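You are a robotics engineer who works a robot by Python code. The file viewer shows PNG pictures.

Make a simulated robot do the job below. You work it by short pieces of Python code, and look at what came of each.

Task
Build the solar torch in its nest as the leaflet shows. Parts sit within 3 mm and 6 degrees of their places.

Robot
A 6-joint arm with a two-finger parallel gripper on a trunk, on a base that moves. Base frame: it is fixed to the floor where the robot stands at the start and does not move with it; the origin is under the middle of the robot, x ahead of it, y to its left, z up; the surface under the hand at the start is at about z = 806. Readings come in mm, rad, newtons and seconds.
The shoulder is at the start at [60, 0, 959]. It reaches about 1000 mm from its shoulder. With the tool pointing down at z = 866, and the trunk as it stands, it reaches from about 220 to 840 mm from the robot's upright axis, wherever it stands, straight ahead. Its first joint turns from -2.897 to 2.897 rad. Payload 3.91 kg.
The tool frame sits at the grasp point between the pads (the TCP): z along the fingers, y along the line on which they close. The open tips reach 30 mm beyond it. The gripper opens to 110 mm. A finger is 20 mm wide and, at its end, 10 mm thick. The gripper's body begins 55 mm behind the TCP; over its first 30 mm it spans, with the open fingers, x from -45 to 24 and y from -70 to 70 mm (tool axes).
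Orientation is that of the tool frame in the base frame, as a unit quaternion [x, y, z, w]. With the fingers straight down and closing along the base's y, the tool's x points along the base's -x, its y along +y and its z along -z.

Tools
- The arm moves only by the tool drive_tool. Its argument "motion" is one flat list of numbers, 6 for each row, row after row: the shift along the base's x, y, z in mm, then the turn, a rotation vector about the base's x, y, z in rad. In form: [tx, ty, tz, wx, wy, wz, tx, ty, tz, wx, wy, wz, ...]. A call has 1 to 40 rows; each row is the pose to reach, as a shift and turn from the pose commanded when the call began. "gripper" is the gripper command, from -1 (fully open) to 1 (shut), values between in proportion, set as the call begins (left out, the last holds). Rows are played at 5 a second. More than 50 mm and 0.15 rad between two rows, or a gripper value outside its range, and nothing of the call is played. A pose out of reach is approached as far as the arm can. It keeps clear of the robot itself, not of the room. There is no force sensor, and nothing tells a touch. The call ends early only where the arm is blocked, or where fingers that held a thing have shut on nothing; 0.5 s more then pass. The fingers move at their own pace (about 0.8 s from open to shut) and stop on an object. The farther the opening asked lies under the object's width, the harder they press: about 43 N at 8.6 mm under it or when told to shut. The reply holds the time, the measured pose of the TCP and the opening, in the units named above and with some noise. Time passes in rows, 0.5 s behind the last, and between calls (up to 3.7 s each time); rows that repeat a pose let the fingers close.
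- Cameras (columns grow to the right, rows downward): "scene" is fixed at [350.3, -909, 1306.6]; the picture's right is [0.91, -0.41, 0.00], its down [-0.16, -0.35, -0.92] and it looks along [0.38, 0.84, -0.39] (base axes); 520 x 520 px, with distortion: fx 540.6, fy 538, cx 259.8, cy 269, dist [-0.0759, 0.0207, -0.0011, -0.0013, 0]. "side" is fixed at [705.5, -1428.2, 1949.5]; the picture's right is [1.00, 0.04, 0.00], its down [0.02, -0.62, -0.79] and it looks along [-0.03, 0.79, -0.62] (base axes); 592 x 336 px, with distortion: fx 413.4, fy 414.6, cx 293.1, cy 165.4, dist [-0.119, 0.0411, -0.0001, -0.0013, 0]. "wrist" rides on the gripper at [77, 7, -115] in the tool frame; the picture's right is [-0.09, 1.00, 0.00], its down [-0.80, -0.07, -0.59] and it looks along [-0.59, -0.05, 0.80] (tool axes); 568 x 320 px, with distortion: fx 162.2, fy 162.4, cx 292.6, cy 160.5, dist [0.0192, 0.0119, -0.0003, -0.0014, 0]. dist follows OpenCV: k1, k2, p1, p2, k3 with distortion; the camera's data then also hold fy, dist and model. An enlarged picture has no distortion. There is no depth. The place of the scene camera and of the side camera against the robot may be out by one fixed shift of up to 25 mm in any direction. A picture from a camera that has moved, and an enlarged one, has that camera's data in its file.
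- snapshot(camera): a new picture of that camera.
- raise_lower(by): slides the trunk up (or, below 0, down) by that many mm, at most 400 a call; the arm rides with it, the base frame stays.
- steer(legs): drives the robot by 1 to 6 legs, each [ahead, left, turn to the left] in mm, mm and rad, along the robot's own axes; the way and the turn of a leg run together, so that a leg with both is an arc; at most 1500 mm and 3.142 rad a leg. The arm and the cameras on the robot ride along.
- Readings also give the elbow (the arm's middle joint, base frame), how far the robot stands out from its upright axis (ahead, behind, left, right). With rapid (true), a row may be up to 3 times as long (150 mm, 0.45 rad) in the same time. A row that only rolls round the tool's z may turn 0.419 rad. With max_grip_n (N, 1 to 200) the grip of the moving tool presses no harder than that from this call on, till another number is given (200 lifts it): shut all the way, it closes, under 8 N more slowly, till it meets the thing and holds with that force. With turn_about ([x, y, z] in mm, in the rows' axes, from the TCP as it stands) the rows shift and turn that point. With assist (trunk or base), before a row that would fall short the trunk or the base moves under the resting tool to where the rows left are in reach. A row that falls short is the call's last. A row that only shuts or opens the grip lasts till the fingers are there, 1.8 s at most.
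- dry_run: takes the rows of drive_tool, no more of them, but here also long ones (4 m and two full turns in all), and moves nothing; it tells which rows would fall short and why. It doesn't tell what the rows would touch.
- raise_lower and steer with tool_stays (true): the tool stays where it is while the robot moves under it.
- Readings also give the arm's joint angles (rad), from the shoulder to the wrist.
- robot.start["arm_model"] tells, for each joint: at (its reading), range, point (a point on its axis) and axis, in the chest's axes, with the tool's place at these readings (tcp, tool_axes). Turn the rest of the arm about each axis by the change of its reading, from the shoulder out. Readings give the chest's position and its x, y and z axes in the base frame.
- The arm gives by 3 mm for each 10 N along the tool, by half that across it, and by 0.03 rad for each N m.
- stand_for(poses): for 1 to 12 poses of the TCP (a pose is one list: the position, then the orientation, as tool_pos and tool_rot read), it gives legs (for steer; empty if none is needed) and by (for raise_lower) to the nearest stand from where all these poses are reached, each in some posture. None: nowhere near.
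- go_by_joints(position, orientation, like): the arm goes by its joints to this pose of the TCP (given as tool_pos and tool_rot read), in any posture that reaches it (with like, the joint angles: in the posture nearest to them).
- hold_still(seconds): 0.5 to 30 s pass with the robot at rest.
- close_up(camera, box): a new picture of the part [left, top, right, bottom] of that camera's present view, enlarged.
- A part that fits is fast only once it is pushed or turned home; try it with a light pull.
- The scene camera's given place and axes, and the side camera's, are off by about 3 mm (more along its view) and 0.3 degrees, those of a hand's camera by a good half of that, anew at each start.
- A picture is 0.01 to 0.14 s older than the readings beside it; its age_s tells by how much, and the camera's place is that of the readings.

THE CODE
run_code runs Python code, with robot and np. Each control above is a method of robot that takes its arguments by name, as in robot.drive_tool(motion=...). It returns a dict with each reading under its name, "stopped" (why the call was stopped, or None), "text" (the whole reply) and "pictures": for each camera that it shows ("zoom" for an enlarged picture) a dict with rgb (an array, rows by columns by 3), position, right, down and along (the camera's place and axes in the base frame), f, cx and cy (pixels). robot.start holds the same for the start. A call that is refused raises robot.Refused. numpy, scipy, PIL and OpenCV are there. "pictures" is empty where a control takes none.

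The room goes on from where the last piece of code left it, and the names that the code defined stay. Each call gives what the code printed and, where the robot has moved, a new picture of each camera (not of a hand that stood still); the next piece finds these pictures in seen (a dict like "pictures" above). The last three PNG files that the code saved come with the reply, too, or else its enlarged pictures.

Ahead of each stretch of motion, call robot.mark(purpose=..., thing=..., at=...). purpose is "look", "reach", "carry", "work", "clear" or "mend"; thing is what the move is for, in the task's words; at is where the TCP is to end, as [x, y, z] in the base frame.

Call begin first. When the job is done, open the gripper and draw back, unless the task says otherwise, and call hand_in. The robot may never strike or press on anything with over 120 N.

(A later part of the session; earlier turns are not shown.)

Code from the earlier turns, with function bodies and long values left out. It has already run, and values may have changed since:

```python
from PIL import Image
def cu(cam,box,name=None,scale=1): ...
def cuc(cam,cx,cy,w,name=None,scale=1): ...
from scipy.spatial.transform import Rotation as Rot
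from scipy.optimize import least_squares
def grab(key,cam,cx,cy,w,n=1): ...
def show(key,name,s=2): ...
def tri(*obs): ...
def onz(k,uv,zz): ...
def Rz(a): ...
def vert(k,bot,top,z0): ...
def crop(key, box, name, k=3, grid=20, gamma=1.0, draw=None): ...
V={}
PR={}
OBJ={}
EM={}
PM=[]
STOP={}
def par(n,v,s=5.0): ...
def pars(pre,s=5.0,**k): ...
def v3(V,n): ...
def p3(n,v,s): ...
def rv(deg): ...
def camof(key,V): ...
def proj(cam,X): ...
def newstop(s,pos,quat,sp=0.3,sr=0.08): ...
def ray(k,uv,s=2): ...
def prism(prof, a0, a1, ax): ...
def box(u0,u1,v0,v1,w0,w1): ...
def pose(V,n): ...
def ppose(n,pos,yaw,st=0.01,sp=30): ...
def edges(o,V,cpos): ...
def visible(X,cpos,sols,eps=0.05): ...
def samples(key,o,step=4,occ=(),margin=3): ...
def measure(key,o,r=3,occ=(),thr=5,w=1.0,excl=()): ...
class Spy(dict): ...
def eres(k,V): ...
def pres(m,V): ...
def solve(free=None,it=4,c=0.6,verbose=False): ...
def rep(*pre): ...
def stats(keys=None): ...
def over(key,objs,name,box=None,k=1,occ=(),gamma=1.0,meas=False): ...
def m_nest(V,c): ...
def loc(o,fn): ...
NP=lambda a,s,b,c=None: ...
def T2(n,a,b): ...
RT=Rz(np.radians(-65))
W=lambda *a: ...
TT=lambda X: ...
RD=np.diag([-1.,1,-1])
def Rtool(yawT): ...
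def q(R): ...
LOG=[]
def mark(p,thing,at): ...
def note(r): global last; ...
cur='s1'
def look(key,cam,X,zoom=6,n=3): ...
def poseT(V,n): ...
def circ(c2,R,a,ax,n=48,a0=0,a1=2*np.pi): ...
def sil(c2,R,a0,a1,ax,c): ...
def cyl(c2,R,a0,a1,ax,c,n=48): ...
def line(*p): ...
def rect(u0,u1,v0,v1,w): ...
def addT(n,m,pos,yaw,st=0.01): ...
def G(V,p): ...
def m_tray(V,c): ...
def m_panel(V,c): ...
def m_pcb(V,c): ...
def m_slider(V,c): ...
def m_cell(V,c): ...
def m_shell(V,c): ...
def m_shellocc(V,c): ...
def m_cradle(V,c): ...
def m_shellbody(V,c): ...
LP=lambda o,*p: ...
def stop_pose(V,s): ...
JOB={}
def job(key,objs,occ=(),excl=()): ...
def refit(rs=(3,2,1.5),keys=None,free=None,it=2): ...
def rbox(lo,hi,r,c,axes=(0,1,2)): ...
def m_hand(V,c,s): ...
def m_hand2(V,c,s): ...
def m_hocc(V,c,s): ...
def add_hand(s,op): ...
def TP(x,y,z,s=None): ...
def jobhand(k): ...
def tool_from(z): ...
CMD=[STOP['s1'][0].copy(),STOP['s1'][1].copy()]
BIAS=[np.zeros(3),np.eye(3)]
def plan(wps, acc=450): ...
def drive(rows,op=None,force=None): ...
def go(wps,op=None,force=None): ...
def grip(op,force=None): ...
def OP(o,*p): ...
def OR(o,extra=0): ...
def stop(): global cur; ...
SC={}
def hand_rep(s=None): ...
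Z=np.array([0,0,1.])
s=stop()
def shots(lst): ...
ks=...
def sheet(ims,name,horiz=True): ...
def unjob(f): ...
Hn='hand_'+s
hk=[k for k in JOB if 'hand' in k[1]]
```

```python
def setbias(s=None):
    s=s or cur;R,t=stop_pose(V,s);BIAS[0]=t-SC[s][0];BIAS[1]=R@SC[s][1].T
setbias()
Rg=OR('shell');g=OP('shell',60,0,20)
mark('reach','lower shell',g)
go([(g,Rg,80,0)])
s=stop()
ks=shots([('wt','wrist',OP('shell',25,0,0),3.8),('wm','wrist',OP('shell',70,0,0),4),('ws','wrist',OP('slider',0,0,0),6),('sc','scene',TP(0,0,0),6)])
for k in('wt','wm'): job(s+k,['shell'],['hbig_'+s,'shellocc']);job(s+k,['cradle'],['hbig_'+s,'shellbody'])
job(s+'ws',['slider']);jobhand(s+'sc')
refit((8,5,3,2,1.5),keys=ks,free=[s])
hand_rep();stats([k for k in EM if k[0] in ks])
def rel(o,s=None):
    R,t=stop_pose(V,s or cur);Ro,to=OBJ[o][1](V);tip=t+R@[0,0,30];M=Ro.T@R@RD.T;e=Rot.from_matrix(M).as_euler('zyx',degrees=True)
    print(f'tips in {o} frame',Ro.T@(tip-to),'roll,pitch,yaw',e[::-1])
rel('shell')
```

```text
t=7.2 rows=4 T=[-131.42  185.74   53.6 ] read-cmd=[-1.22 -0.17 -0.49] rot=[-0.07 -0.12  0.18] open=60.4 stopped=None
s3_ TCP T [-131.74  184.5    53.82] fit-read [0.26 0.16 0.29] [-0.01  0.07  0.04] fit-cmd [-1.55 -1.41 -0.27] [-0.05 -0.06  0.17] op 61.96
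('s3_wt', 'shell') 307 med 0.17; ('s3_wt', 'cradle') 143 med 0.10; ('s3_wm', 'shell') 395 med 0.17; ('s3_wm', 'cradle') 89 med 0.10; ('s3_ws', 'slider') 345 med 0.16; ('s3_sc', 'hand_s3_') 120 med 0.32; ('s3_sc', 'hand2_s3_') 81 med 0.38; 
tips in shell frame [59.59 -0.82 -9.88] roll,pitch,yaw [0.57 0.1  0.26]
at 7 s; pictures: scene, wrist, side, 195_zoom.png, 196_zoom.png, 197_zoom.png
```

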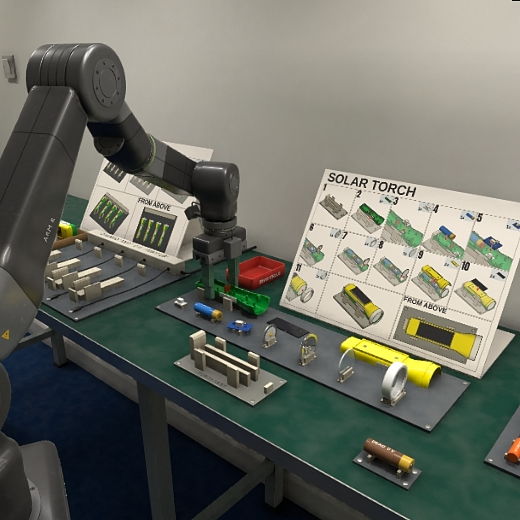

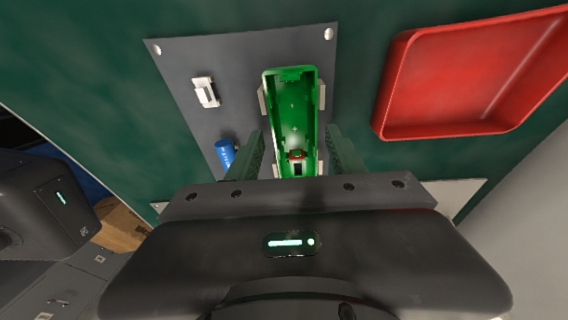

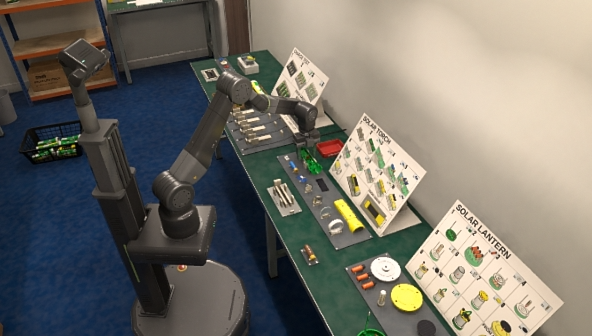

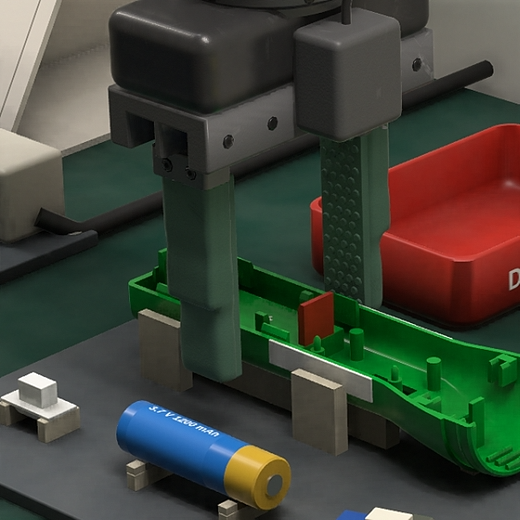

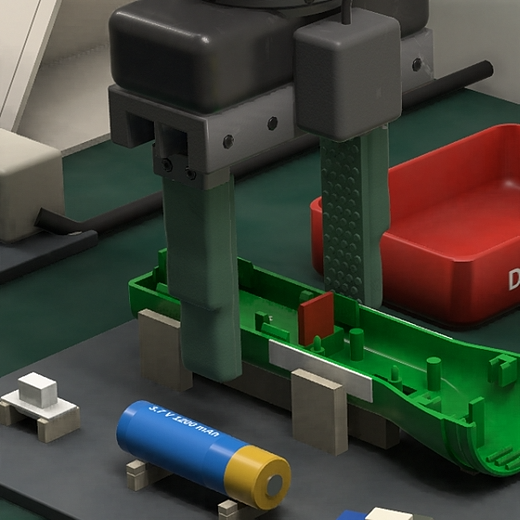

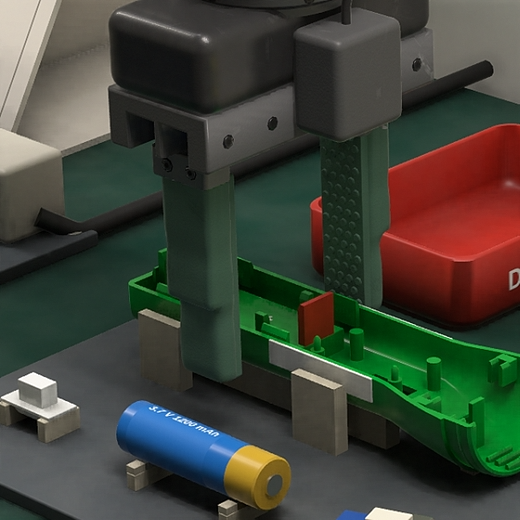

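```python
grip(0,20)
s=stop()
def inst(name,base,at=None,sp=3,sr=3):
    # a new placing of a part's model, starting from pose at=(R,t) in the base frame
    R,t=at or OBJ[base][1](V);M=RT.T@R;y=np.arctan2(M[1,0],M[0,0]);rp=np.degrees(Rot.from_matrix(Rz(-y)@M).as_rotvec())
    p3(name,TT(t),sp);par(name+'.yaw',np.degrees(y)+rp[2],sr);par(name+'.roll',rp[0],sr);par(name+'.pitch',rp[1],sr);OBJ[name]=(OBJ[base][0],lambda V:poseT(V,name));return name
def shellinst(n,at=None):
    inst(n,'shell',at);OBJ[n+'occ']=(m_shellocc,OBJ[n][1]);OBJ[n+'body']=(m_shellbody,OBJ[n][1]);return n
o=shellinst(s+'shell')
ks=shots([('wt','wrist',OP('shell',25,0,0),3.8),('wm','wrist',OP('shell',70,0,0),4),('ws','wrist',OP('slider',0,0,0),6),('sc','scene',TP(0,0,0),6)])
for k in('wt','wm'): job(s+k,[o],['hbig_'+s,o+'occ']);job(s+k,['cradle'],['hbig_'+s,o+'body'])
job(s+'ws',['slider']);jobhand(s+'sc');job(s+'sc',[o],['hbig_'+s,o+'occ','cradle'])
refit((8,5,3,2,1.5),keys=ks,free=[s])
hand_rep();stats([k for k in EM if k[0] in ks]);rel(o);rep(o,'shell.')
over(s+'wt',[o,'cradle'],'a.png',occ=['hbig_'+s,o+'occ'])
for l in LOG: print(l['clock'],l['joint angles'],l['chest position'],l['trunk travel left (down, up)'],l['robot x, y, heading'])
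```

```text
t=9.0 rows=1 T=[-131.18  185.3    55.3 ] read-cmd=[-0.99 -0.61  1.21] rot=[-0.17 -0.18  0.18] open=39.8 stopped=None
s4_ TCP T [-131.44  185.09   53.69] fit-read [-0.88 -0.04  0.4 ] [-0.05  0.09  0.03] fit-cmd [-1.25 -0.82 -0.4 ] [-0.22 -0.07  0.18] op 41.35
('s4_wt', 's4_shell') 251 med 0.31; ('s4_wt', 'cradle') 166 med 0.09; ('s4_wm', 's4_shell') 322 med 0.19; ('s4_wm', 'cradle') 55 med 0.15; ('s4_ws', 'slider') 345 med 0.17; ('s4_sc', 'hand_s4_') 110 med 0.20; ('s4_sc', 'hand2_s4_') 86 med 0.42; ('s4_sc', 's4_shell') 404 med 0.16; 
tips in s4_shell frame [ 59.91   0.05 -10.29] roll,pitch,yaw [ 0.32 -0.08  0.25]
s4_shell .x=-191.36(0.02) .y=185.27(0.02) .z=34.11(0.03) .yaw=-0.08(0.02) .roll=-0.06(0.05) .pitch=0.12(0.02)
shell. x=-191.36(0.43) y=185.68(0.44) z=33.65(0.53) yaw=-0.11(0.05) roll=-0.14(0.05) pitch=-0.04(0.02)
2.2 [-0.819, 0.337, 0.0, 1.384, 0.0, 1.422, 0.819] [160.9, -331.6, 959.0] [-374.0, 166.0] [161.8, -330.2, -0.008]
6.0 [-0.798, 0.873, 0.0, 1.058, -0.002, 1.218, 1.934] [159.4, -329.4, 959.1] [-374.0, 166.0] [161.8, -330.2, -0.008]
7.2 [-0.799, 0.913, 0.0, 1.103, -0.003, 1.117, 1.929] [159.5, -329.4, 959.1] [-374.0, 166.0] [161.8, -330.2, -0.008]
9.0 [-0.798, 0.915, 0.0, 1.1, -0.002, 1.122, 1.927] [159.5, -329.4, 959.1] [-374.0, 166.0] [161.8, -330.2, -0.008]
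at 9 s; pictures: scene, wrist, side, a.png
```

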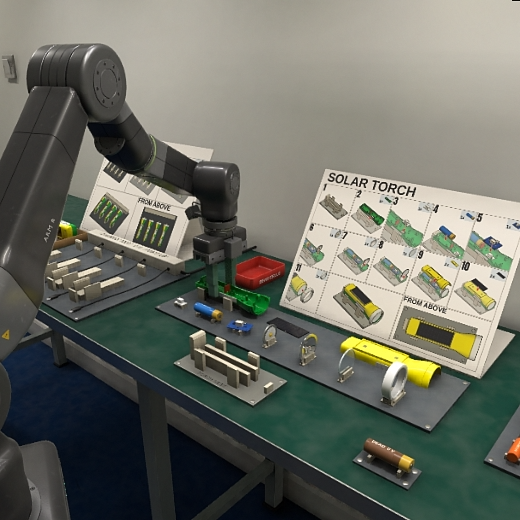

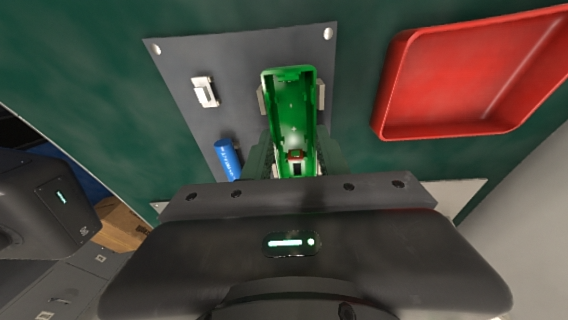

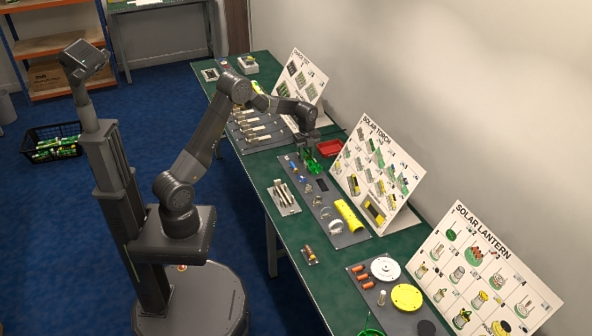

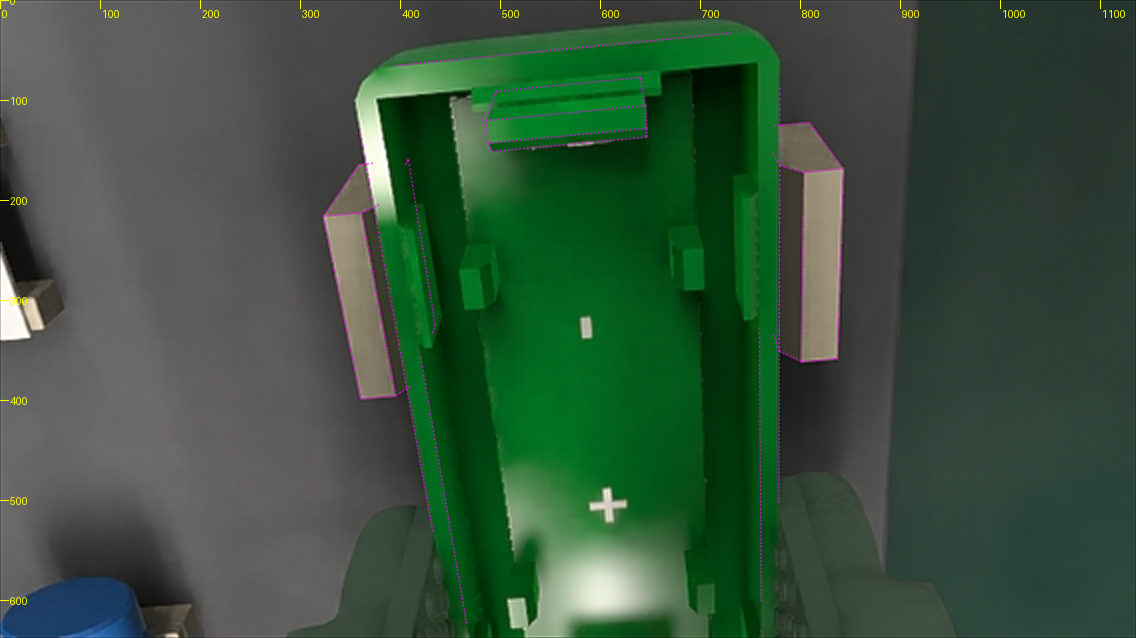

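```python
def hold(o,s=None):
    global HELD
    R,t=stop_pose(V,s or cur);Ro,to=OBJ[o][1](V);HELD=(R.T@Ro,R.T@(to-t))
def held_pose(s=None): R,t=stop_pose(V,s or cur);return R@HELD[0],R@HELD[1]+t
def tool_for(Ro,to): R=Ro@HELD[0].T;return to-R@HELD[1],R
_plan=plan
def plan(wps,acc=450):
    r=_plan(wps,acc)
    if len(r)<3: return r
    x=np.vstack([np.zeros(6),r,r[-1],r[-1]]);return 0.25*x[:-2]+0.5*x[1:-1]+0.25*x[2:]   # softer ending
hold(o);setbias()
Rn,tn=pose(V,'nest');p,R=tool_for(Rn,OP('nest',0.8,0,39.9));Rc,pc=stop_pose(V,s)
mark('carry','lower shell',p)
go([(pc+78*Z,Rc,120,35),(p+70*Z,R,220,35),(p+29*Z,R,90,0)])
```

```text
t=12.8 rows=15 T=[57.84 -1.37 92.8 ] read-cmd=[-1.74 -0.51 -0.54] rot=[-0.28  0.04  0.18] open=39.8 stopped=None
at 13 s; pictures: scene, wrist, side
```

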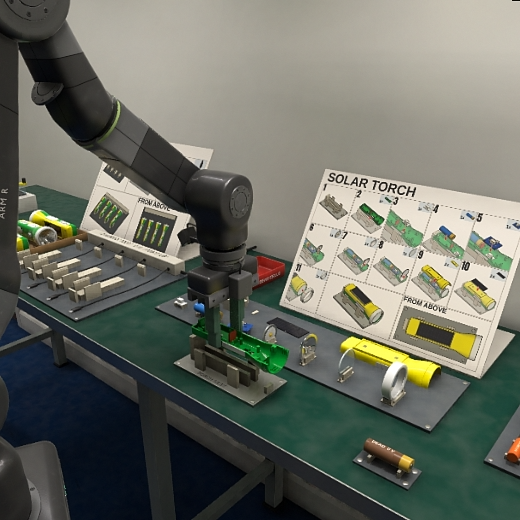

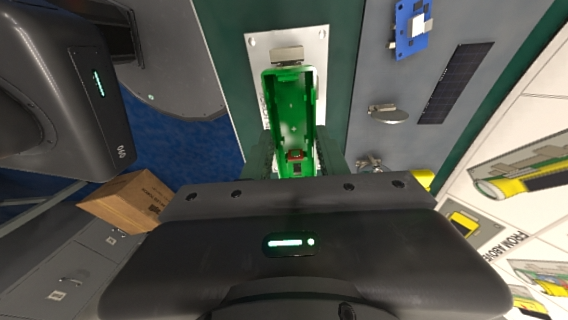

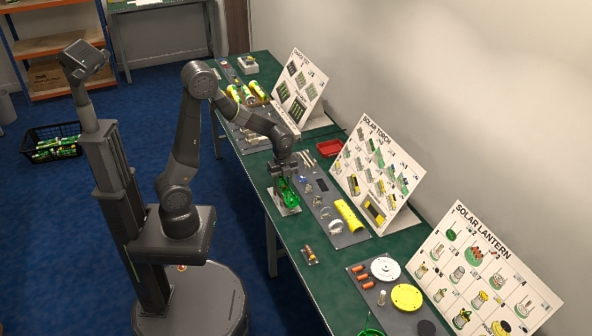

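```python
s=stop();o=shellinst(s+'shell',held_pose())
ks=shots([('wt','wrist',OP(o,15,0,-10),3),('wm','wrist',OP(o,70,0,0),4),('sc','scene',TP(0,0,0),6),('sd','scene',OP(o,110,0,-5),6)])
job(s+'wt',['nest'],['hbig_'+s,o+'body']);jobhand(s+'sc')
refit((8,5,3),keys=ks,free=[s]);shellinst(o,held_pose())
for k in('wt','wm','sc','sd'): job(s+k,[o],['hbig_'+s,o+'occ'])
refit((3,2,1.5),keys=ks,free=[s])
def relo(o,ref):
    R,t=OBJ[o][1](V);Ro,to=OBJ[ref][1](V);print(f'{o} in {ref}',Ro.T@(t-to),'roll,pitch,yaw',Rot.from_matrix(Ro.T@R).as_euler('zyx',degrees=True)[::-1])
hand_rep();stats([k for k in EM if k[0] in ks]);rel(o);relo(o,'nest')
solve(it=2);hand_rep();rel(o);relo(o,'nest');rep('wrist','nest')
over(s+'wt',[o,'nest'],'a.png',occ=['hbig_'+s,o+'body']);over(s+'sd',[o],'b.png',occ=['hbig_'+s,o+'occ'])
```

```text
s5_ TCP T [58.29 -0.81 93.49] fit-read [-0.27  1.27  0.68] [-0.17  0.12  0.12] fit-cmd [-1.29  0.05  0.15] [-0.42  0.15  0.24] op 41.44
('s5_wt', 'nest') 289 med 0.39; ('s5_sc', 'hand_s5_') 147 med 0.41; ('s5_sc', 'hand2_s5_') 98 med 0.46; ('s5_wt', 's5_shell') 199 med 0.23; ('s5_wm', 's5_shell') 303 med 0.20; ('s5_sc', 's5_shell') 548 med 0.29; ('s5_sd', 's5_shell') 508 med 0.22; 
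tips in s5_shell frame [ 59.82   0.02 -10.18] roll,pitch,yaw [0.22 0.   0.25]
s5_shell in nest [ 0.77  0.75 69.49] roll,pitch,yaw [-0.09  0.14  0.06]
s5_ TCP T [58.63 -1.42 93.14] fit-read [0.07 0.66 0.34] [-0.14  0.07  0.05] fit-cmd [-0.95 -0.56 -0.2 ] [-0.39  0.09  0.16] op 41.45
tips in s5_shell frame [ 59.93   0.04 -10.29] roll,pitch,yaw [ 0.26 -0.04  0.23]
s5_shell in nest [ 0.77  0.74 69.58] roll,pitch,yaw [-0.1   0.13  0.03]
wrist .p.x=-2.08(0.06) .p.y=0.96(0.16) .p.z=-0.07(0.26) .r.x=-0.02(0.02) .r.y=-0.11(0.02) .r.z=-0.04(0.02) .f=0.15(0.03)
nest .x=583.70(0.21) .y=-133.36(0.23) .z=805.67(0.32) .yaw=-65.12(0.04) .roll=-0.01(0.01) .pitch=-0.01(0.01)
at 13 s; pictures: a.png, b.png
```

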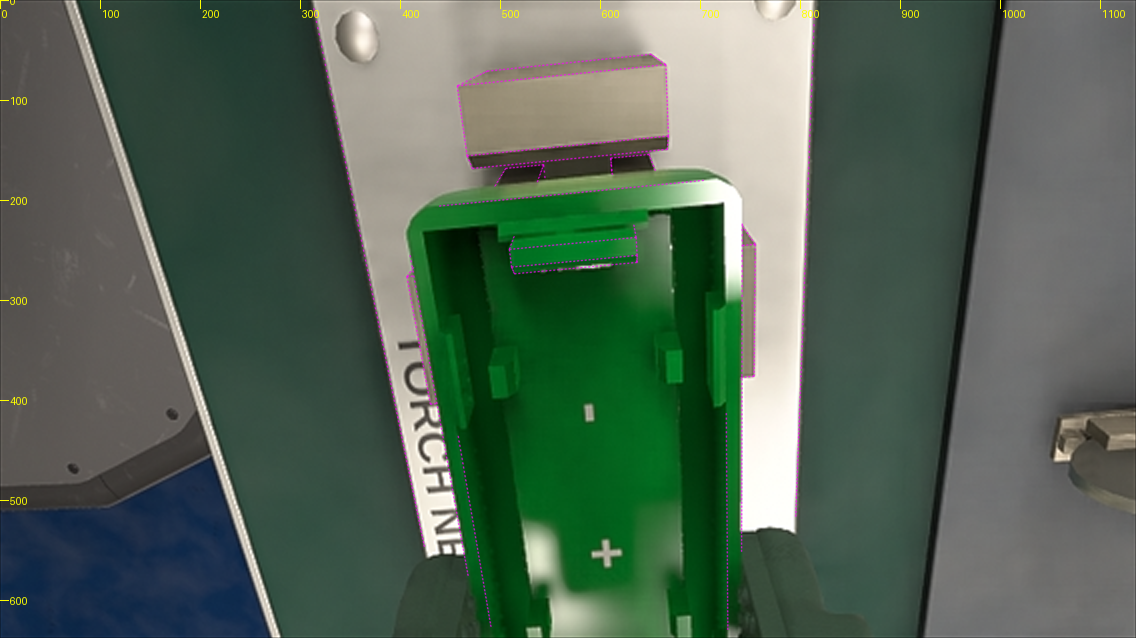

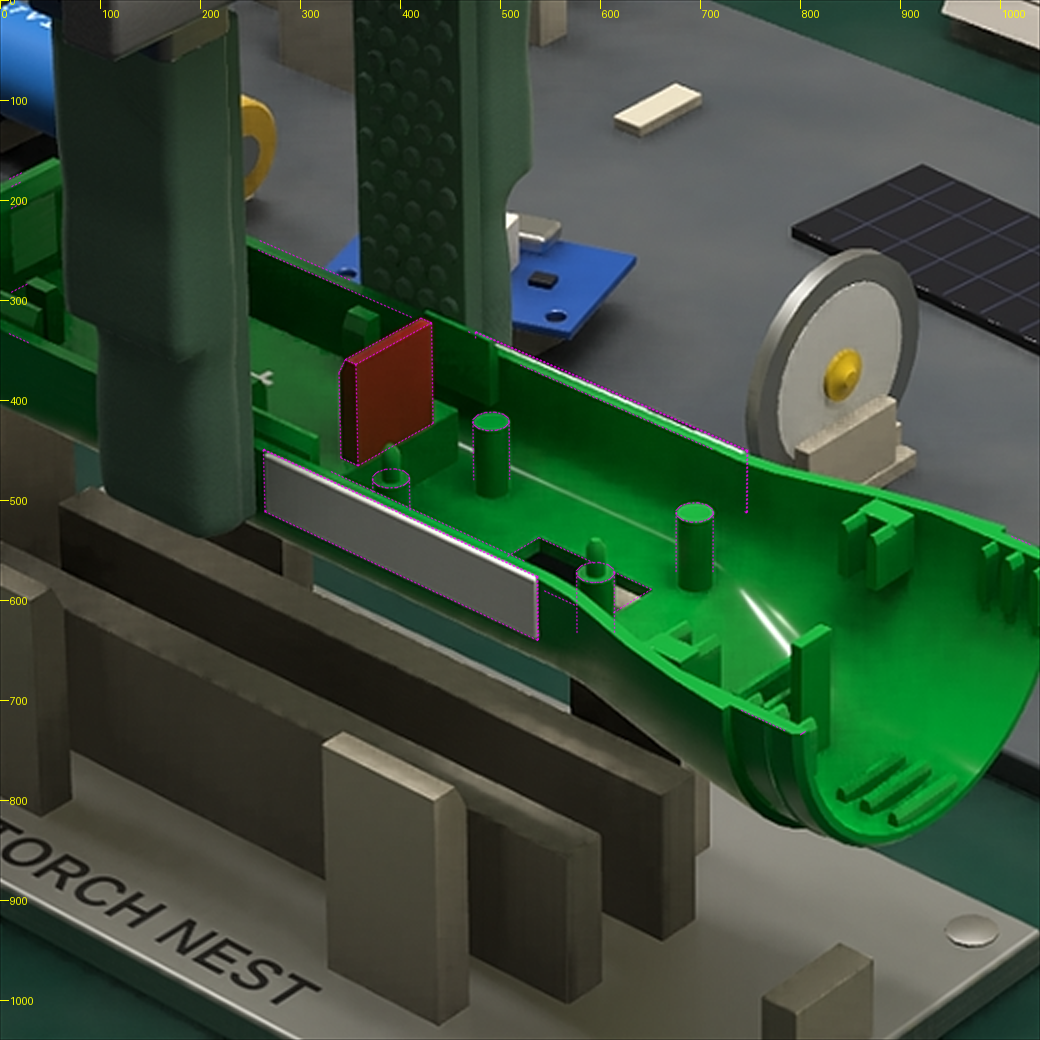

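```python
hold(o);setbias()
Rn,tn=pose(V,'nest');p,R=tool_for(Rn,OP('nest',0.6,0,39.0))
mark('carry','lower shell',p)
go([(p+10*Z,R,60,4),(p,R,25,0)])
s=stop();o=shellinst(s+'shell',held_pose())
ks=shots([('wt','wrist',OP(o,15,0,-10),3),('wm','wrist',OP(o,70,0,0),4),('sc','scene',TP(0,0,0),6),('sd','scene',OP(o,110,0,-5),6)])
job(s+'wt',['nest'],['hbig_'+s,o+'body']);jobhand(s+'sc')
refit((8,5,3),keys=ks,free=[s]);shellinst(o,held_pose())
for k in('wt','wm','sc','sd'): job(s+k,[o],['hbig_'+s,o+'occ','nest'])
refit((3,2,1.5),keys=ks,free=[s])
hand_rep();stats([k for k in EM if k[0] in ks]);rel(o);relo(o,'nest')
shots([('wled','wrist',W(63,109,25),6),('wref','wrist',W(145,109,30),6),('wpcb','wrist',OP('pcb',0,0,0),6),('wpan','wrist',OP('panel',0,0,0),4)])
over(s+'wt',[o,'nest'],'a.png',occ=['hbig_'+s,o+'body']);over(s+'sd',[o],'b.png',occ=['hbig_'+s,o+'occ','nest']);show(s+'wled','c.png')
```

```text
t=14.3 rows=6 T=[57.63 -1.83 64.4 ] read-cmd=[-1.75 -0.16  1.51] rot=[-0.17  0.04  0.21] open=39.8 stopped=None
s6_ TCP T [57.87 -2.98 63.64] fit-read [-0.18 -0.94  0.77] [ 0.   -0.01  0.01] fit-cmd [-1.5  -1.31  0.75] [-0.14 -0.07  0.12] op 41.37
('s6_wt', 'nest') 391 med 0.21; ('s6_sc', 'hand_s6_') 139 med 0.32; ('s6_sc', 'hand2_s6_') 87 med 0.25; ('s6_wt', 's6_shell') 183 med 0.19; ('s6_wm', 's6_shell') 317 med 0.23; ('s6_sc', 's6_shell') 532 med 0.17; ('s6_sd', 's6_shell') 485 med 0.19; 
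tips in s6_shell frame [ 60.03   0.08 -10.42] roll,pitch,yaw [ 0.35 -0.05  0.21]
s6_shell in nest [ 0.02 -0.68 39.92] roll,pitch,yaw [ 0.16 -0.15 -0.01]
at 14 s; pictures: scene, wrist, side, a.png, b.png, c.png
```

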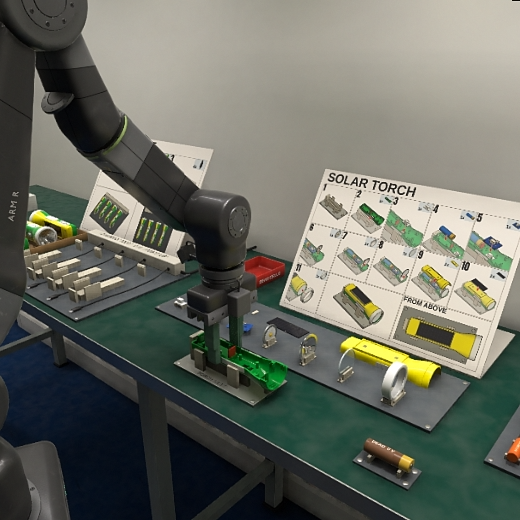

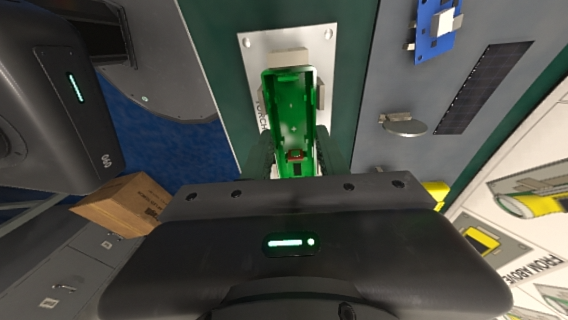

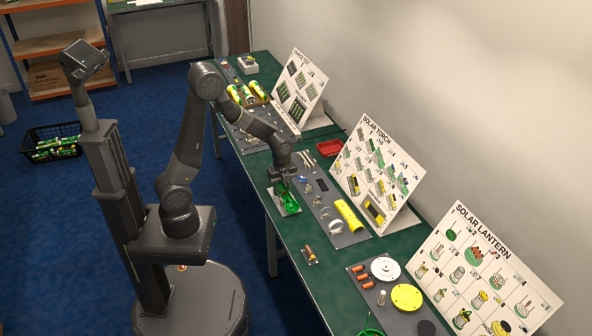

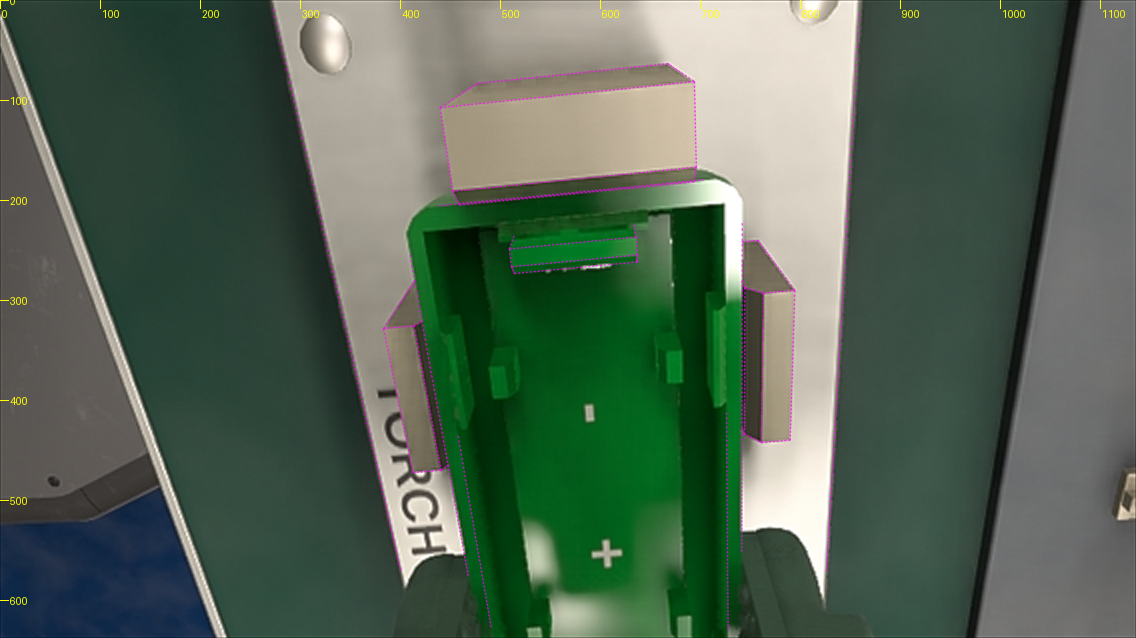

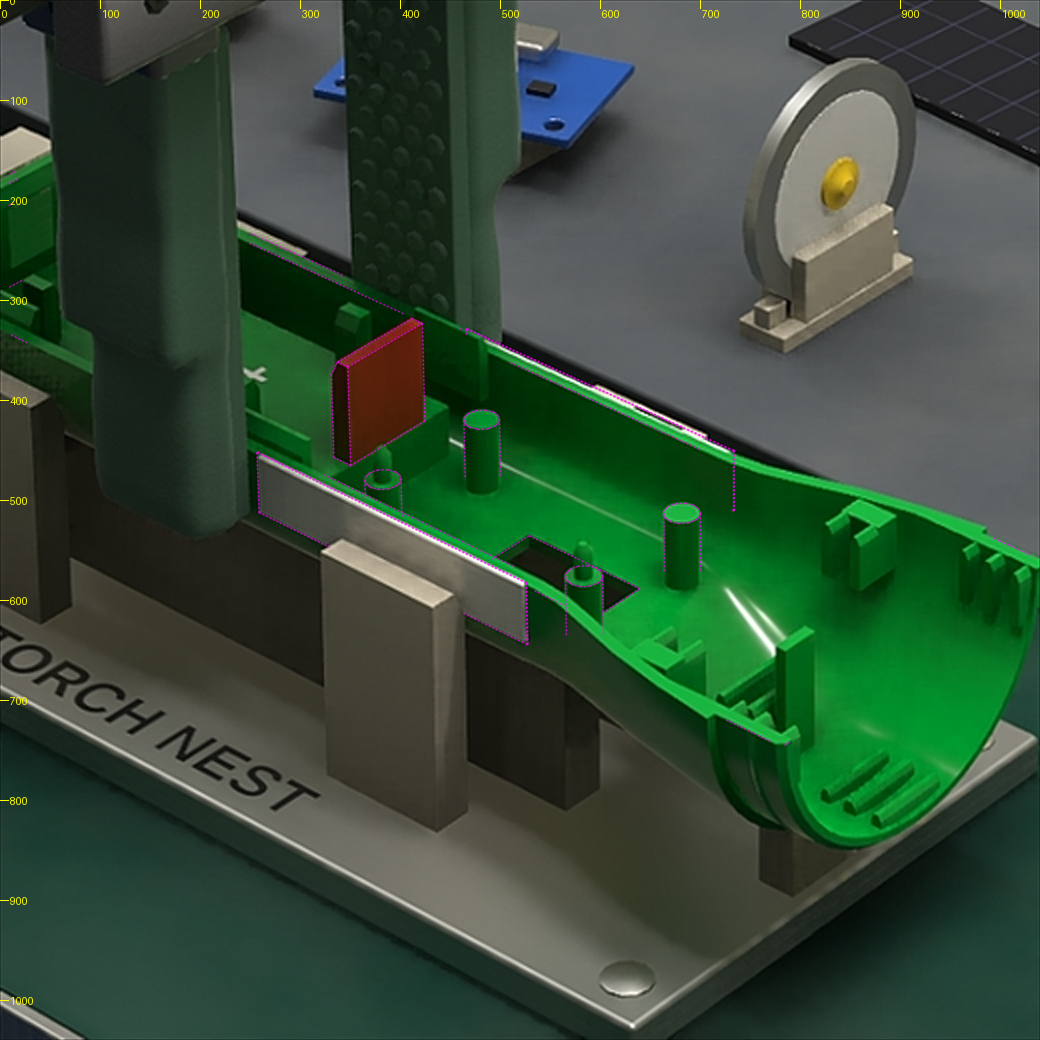

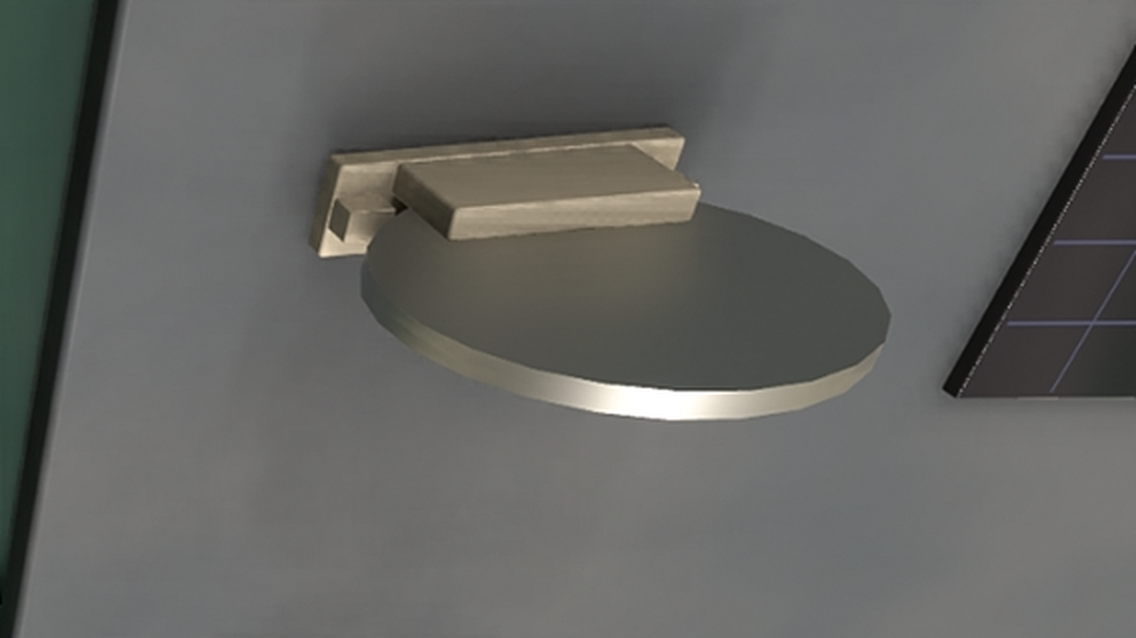

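```python
for c_ in('scene','side','wrist'):PR[c_+'.f']=(0,0.3)
job(s+'wpcb',['pcb']);job(s+'wpan',['panel','tray'],excl=[(0,0,0,0)])
refit((4,2,1.5),keys=[s+'wpcb',s+'wpan']);stats([k for k in EM if k[0].startswith(s)]);rep('wrist','scene','side','SL','slider','PC','pcb','CE','cell','PN','panel')
crop('lf_45',(520,470,800,730),'a.png',4);crop('lf_34',(130,370,380,590),'b.png',4.5);show('s4_ws','c.png')
```

```text
('s6_wt', 'nest') 391 med 0.19; ('s6_sc', 'hand_s6_') 139 med 0.22; ('s6_sc', 'hand2_s6_') 87 med 0.21; ('s6_wt', 's6_shell') 183 med 0.17; ('s6_wm', 's6_shell') 317 med 0.23; ('s6_sc', 's6_shell') 532 med 0.16; ('s6_sd', 's6_shell') 485 med 0.18; ('s6_wpcb', 'pcb') 491 med 0.13; ('s6_wpan', 'panel') 293 med 0.08; ('s6_wpan', 'tray') 541 med 0.27; 
wrist .p.x=-2.12(0.05) .p.y=0.91(0.16) .p.z=-0.19(0.25) .r.x=-0.03(0.02) .r.y=-0.10(0.02) .r.z=-0.06(0.02) .f=0.23(0.03)
scene .p.x=-1.20(2.15) .p.y=-1.11(2.16) .p.z=1.58(2.36) .r.x=-0.14(0.02) .r.y=0.09(0.03) .r.z=0.02(0.02) .f=-0.08(0.08)
side .p.x=0.06(2.13) .p.y=1.52(2.12) .p.z=-1.15(2.44) .r.x=0.02(0.02) .r.y=-0.19(0.03) .r.z=0.10(0.03) .f=0.10(0.15)
SL .l=12.49(0.01) .w=6.47(0.01) .t=0.03(0.03) .bl=5.90(0.01) .bw=3.55(0.01) .bh=8.00(0.03)
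slider .x=-175.36(0.19) .y=108.50(0.18) .z=12.80(0.30) .yaw=-0.06(0.06) .roll=0.00(0.01) .pitch=0.00(0.01)
PC .l=21.94(0.03) .w=13.31(0.02) .t=0.01(0.02) .b0=-6.93(0.03) .b1=5.95(0.03) .bv0=-4.39(0.02) .bv1=3.63(0.03) .bh=8.69(0.03) .h0=-17.97(0.04) .h1=18.10(0.05) .hv=-9.80(0.02) .hr=1.62(0.01)
pcb .x=-15.17(0.17) .y=112.36(0.17) .z=14.17(0.30) .yaw=18.01(0.05) .roll=0.00(0.01) .pitch=-0.00(0.01)
CE .r=9.15(0.02) .re=8.53(0.02) .l=31.95(0.03) .y=18.88(0.04) .nr=3.64(0.03) .nl=32.87(0.05)
cell .x=-95.92(0.17) .y=109.32(0.17) .z=18.57(0.30) .yaw=0.00(0.06) .roll=0.00(0.01) .pitch=0.00(0.01)
PN .l=41.41(0.05) .w=15.42(0.03) .t=1.92(0.05)
panel .x=46.58(0.20) .y=178.78(0.19) .z=5.79(0.30) .yaw=-4.98(0.06) .roll=0.00(0.01) .pitch=-0.00(0.01)
at 14 s; pictures: a.png, b.png, c.png
```

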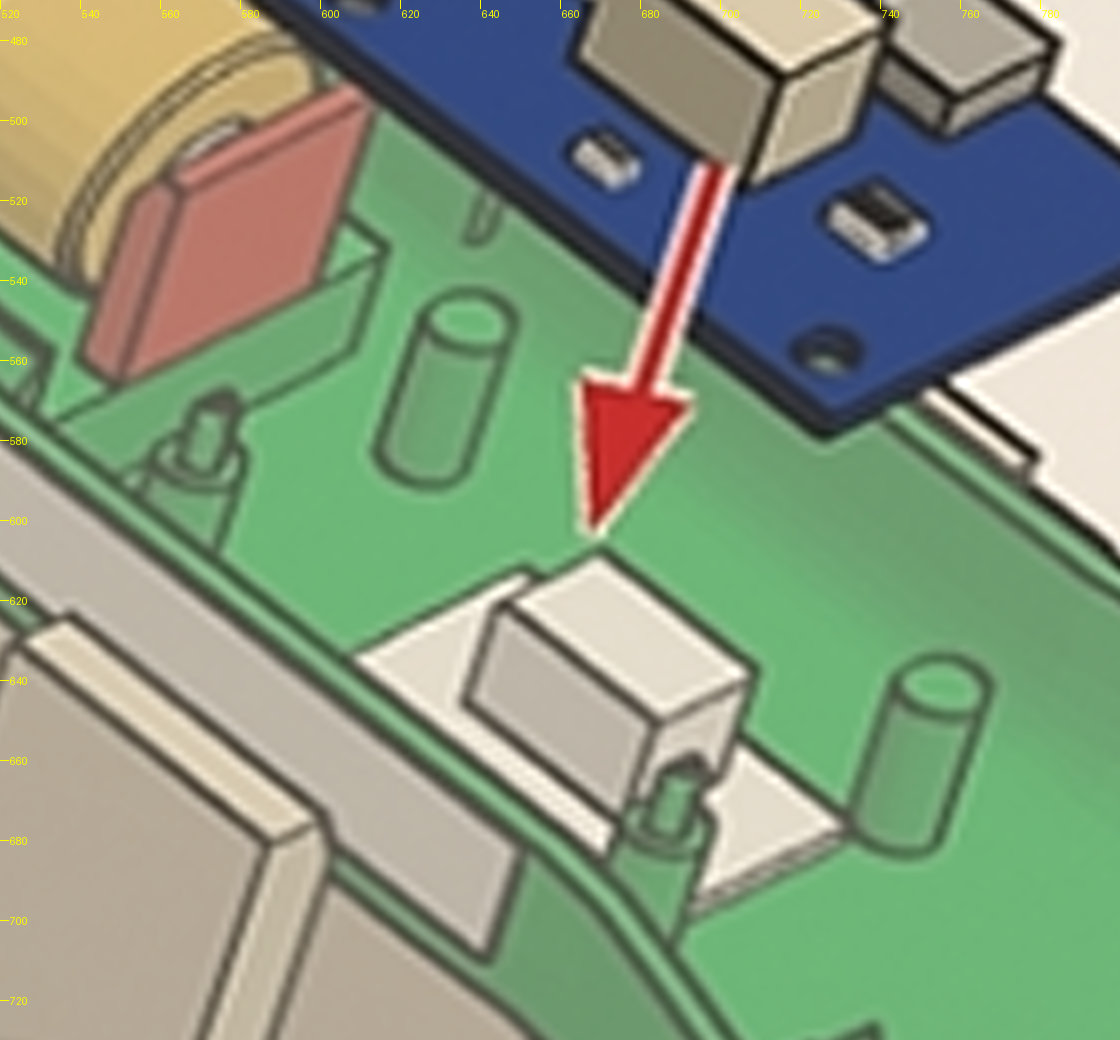

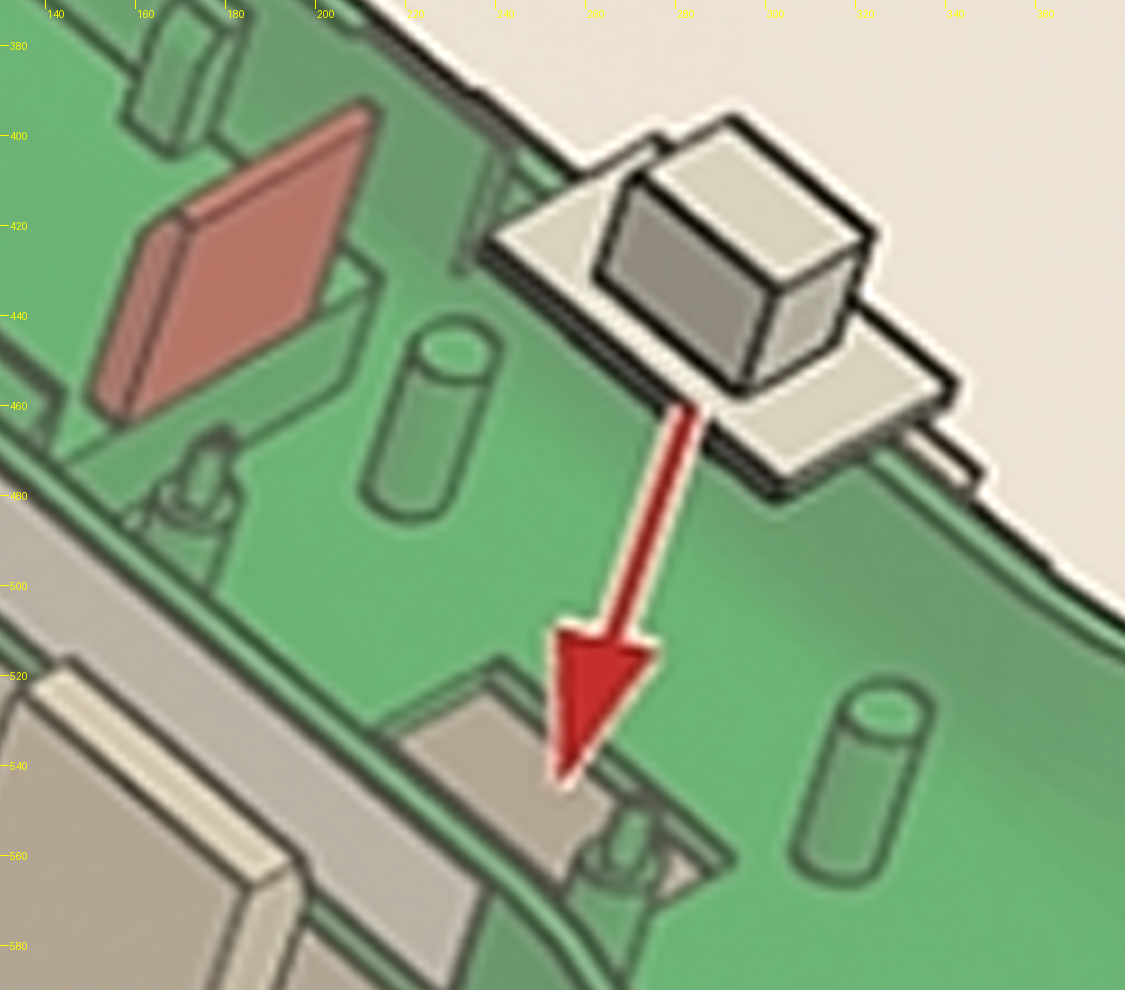

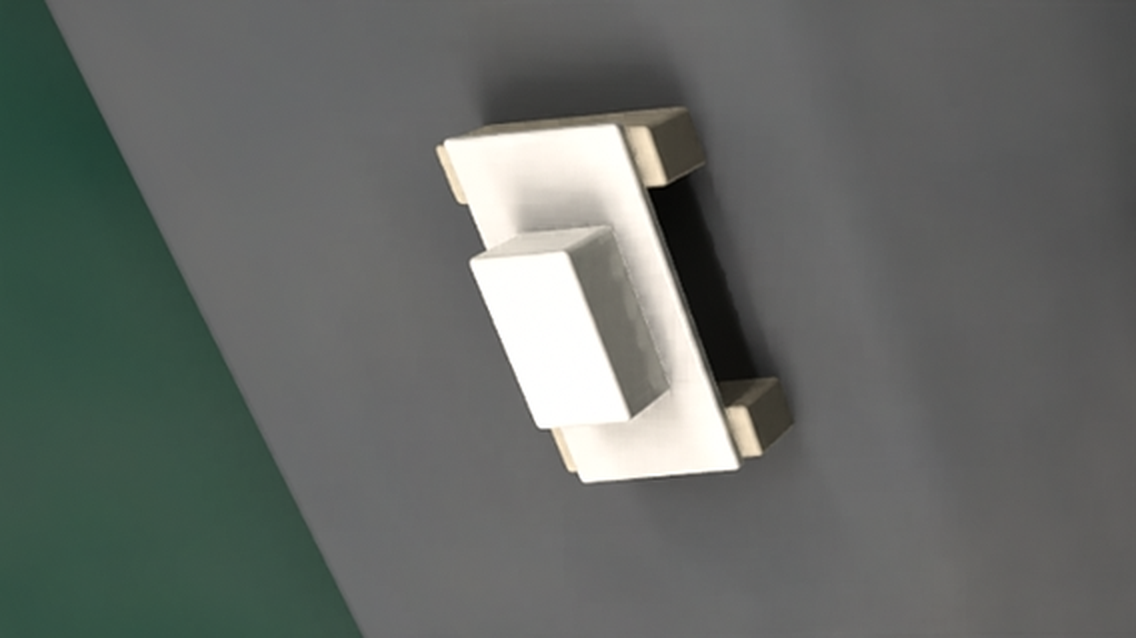

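```python
from scipy.spatial import cKDTree
_measure=measure
def measure(key,o,r=3,**kw):
    n=_measure(key,o,r,**kw)
    if not n or r>3.1: return n
    I,T,p,nn,w=EM[(key,o)];I2,T2_,p2,d2=samples(key,o,step=1.5,occ=kw.get('occ',()),margin=0.3);res=abs(eres((key,o),V)[0]);keep=np.ones(len(I),bool)
    for i,nb in enumerate(cKDTree(p2).query_ball_point(p,r+1)):
        nb=np.array(nb,int);nb=nb[(abs(d2[nb]@nn[i])<0.2)&(I2[nb]!=I[i])]
        if len(nb) and (abs((p2[nb]-p[i])@nn[i])<res[i]-0.35).any(): keep[i]=False
    if keep.any(): EM[(key,o)]=tuple(a[keep] for a in EM[(key,o)])
    return int(keep.sum())
par('SL.t',1.2,0.02);par('PC.t',1.6,0.02);V['pcb.z']+=0.3
refit((2,1.5,1.2),keys=['slider','pcb']);rep('SL','slider','PC','pcb');stats([k for k in EM if k[1] in('slider','pcb')])
A,_=tri(('sc_lfTL',(405,327)),('sd_lfTL',(612,255)));B,_=tri(('sc_led',(327,65)),('sd_shell',(879,368)))
LX=RT[:,0];LY=A-B;LY-=LX*(LX@LY);LY/=np.linalg.norm(LY);LN=np.cross(LX,LY);LB=B
def onleaf(k,uv): o_,d=ray(k,uv);X=o_+d*((LB-o_)@LN)/(d@LN);return np.array([(X-LB)@LX,(X-LB)@LY])
def leafcam(k,pts):
    X=np.array([p[0] for p in pts],float);U=np.array([onleaf(k,p[1]) for p in pts])
    def mk(x): a,e=x[:2];M=x[2]*np.array([[np.cos(a),np.sin(a),0],[-np.sin(a)*np.sin(e),np.cos(a)*np.sin(e),np.cos(e)]]);return M,x[3:]
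    f=lambda x:(X@mk(x)[0].T+mk(x)[1]-U).ravel();r=least_squares(f,[0.9,0.7,0.7,*U.mean(0)]);print('leaf',np.degrees(r.x[:2]),r.x[2],'res mm',abs(r.fun).max()/r.x[2]);return mk(r.x)
M,t=leafcam('lf_45',[((76.2,-7.3,9.05),(565.75,518)),((76.2,-7.3,-6.33),(550,566.25)),((76.2,7.3,-6.33),(598.75,541.25)),((84.53,9.78,-3.96),(637.25,549.75)),((120.47,9.78,-3.96),(755.5,641.5)),((84.53,-9.78,-3.96),(569.75,585.5)),((120.47,-9.78,-3.96),(686.25,676.5)),((120.2,-20.7,-9),(641.75,710.5))])
print('slider top u,w',np.linalg.solve(M[:,[0,2]],onleaf('lf_45',(677.5,628.5))-t));rep('SH.h')
```

```text
SL .l=12.48(0.01) .w=6.45(0.01) .t=1.19(0.02) .bl=5.89(0.01) .bw=3.56(0.01) .bh=8.00(0.03)
slider .x=-175.37(0.19) .y=108.52(0.18) .z=12.81(0.30) .yaw=-0.01(0.07) .roll=0.00(0.01) .pitch=0.00(0.01)
PC .l=21.90(0.03) .w=13.30(0.02) .t=1.59(0.02) .b0=-6.94(0.03) .b1=5.99(0.03) .bv0=-4.22(0.03) .bv1=3.73(0.04) .bh=8.54(0.04) .h0=-17.98(0.04) .h1=18.13(0.06) .hv=-9.80(0.03) .hr=1.62(0.01)
pcb .x=-15.17(0.17) .y=112.33(0.17) .z=14.24(0.30) .yaw=18.02(0.06) .roll=0.00(0.01) .pitch=-0.00(0.01)
('sc_cell', 'pcb') 203 med 0.29; ('sc_cell', 'slider') 82 med 0.21; ('sd_shell', 'pcb') 94 med 0.21; ('sd_shell', 'slider') 36 med 0.19; ('w1_cell', 'pcb') 137 med 0.20; ('w1_cell', 'slider') 96 med 0.24; ('s2_ws', 'slider') 205 med 0.15; ('s3_ws', 'slider') 277 med 0.22; ('s4_ws', 'slider') 271 med 0.18; ('s6_wpcb', 'pcb') 417 med 0.15; 
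leaf [35.09 42.24] 0.6573445319132915 res mm 0.20204051020689132
slider top u,w [107.61  -4.77]
SH.h 0=97.53(0.09) 1=117.33(0.11) v=4.71(0.01) w=-14.47(0.03)
at 14 s; pictures: none, as the robot has not moved
```

```python
def biasT(p,r): BIAS[0]=RT@np.array(p,float);BIAS[1]=rv(RT@np.array(r,float))
def here(): return CMD[0]+BIAS[0],BIAS[1]@CMD[1]
biasT([-1.3,-0.7,-0.3],[-0.3,-0.05,0.15])
pc,Rc=here()
mark('clear','lower shell',pc)
grip(48)
g=OP('slider',-2.5,0,32.6);Rg=OR('slider')
mark('reach','switch slider',g)
go([(pc+55*Z,Rc,130,25),(g+62*Z,Rg,230,30),(g+15*Z,Rg,100,3),(g,Rg,45,0)])
s=stop();o=shellinst('shN',OBJ['s6_shell'][1](V))
ks=shots([('w','wrist',OP('slider',0,0,0),5),('wt','wrist',OP('slider',-20,0,0),2.5),('sc','scene',TP(0,0,0),6),('sa','scene',OP(o,45,0,-5),6),('sb','scene',OP(o,120,0,-5),6),('sd','side',OP(o,85,0,-5),6)])
job(s+'w',['slider'],['hbig_'+s]);job(s+'wt',['tray'],['hbig_'+s]);jobhand(s+'sc')
for k in('sa','sb','sd'): job(s+k,[o],[o+'occ','nest'])
refit((8,5,3,2,1.5),keys=ks,free=[s,o])
hand_rep();stats([k for k in EM if k[0] in ks]);rel('slider');relo(o,'nest')
over(s+'w',['slider','hand_'+s],'a.png');show(s+'sb','b.png');show(s+'sd','c.png')
```

```text
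t=15.1 rows=1 T=[59.27 -3.03 62.7 ] read-cmd=[-0.1  -1.37 -0.19] rot=[-0.26 -0.02  0.21] open=47.6 stopped=None
t=18.4 rows=15 T=[-178.22  109.26   46.5 ] read-cmd=[-1.65  0.03  0.79] rot=[ 0.14 -0.31  0.32] open=47.6 stopped=None
s7_ TCP T [-177.98  109.37   45.2 ] fit-read [-0.28  0.17  1.15] [-0.01 -0.05 -0.01] fit-cmd [-1.41  0.15 -0.5 ] [ 0.08 -0.28  0.3 ] op 49.33
('s7_w', 'slider') 196 med 0.33; ('s7_wt', 'tray') 204 med 0.14; ('s7_sc', 'hand_s7_') 125 med 0.18; ('s7_sc', 'hand2_s7_') 79 med 0.21; ('s7_sa', 'shN') 555 med 0.10; ('s7_sb', 'shN') 501 med 0.11; ('s7_sd', 'shN') 281 med 0.29; 
tips in slider frame [-2.49  1.05  2.4 ] roll,pitch,yaw [ 0.38 -0.23  0.15]
shN in nest [ 0.3  -0.33 39.75] roll,pitch,yaw [-0.1  -0.02 -0.02]
at 18 s; pictures: scene, wrist, side, a.png, b.png, c.png
```

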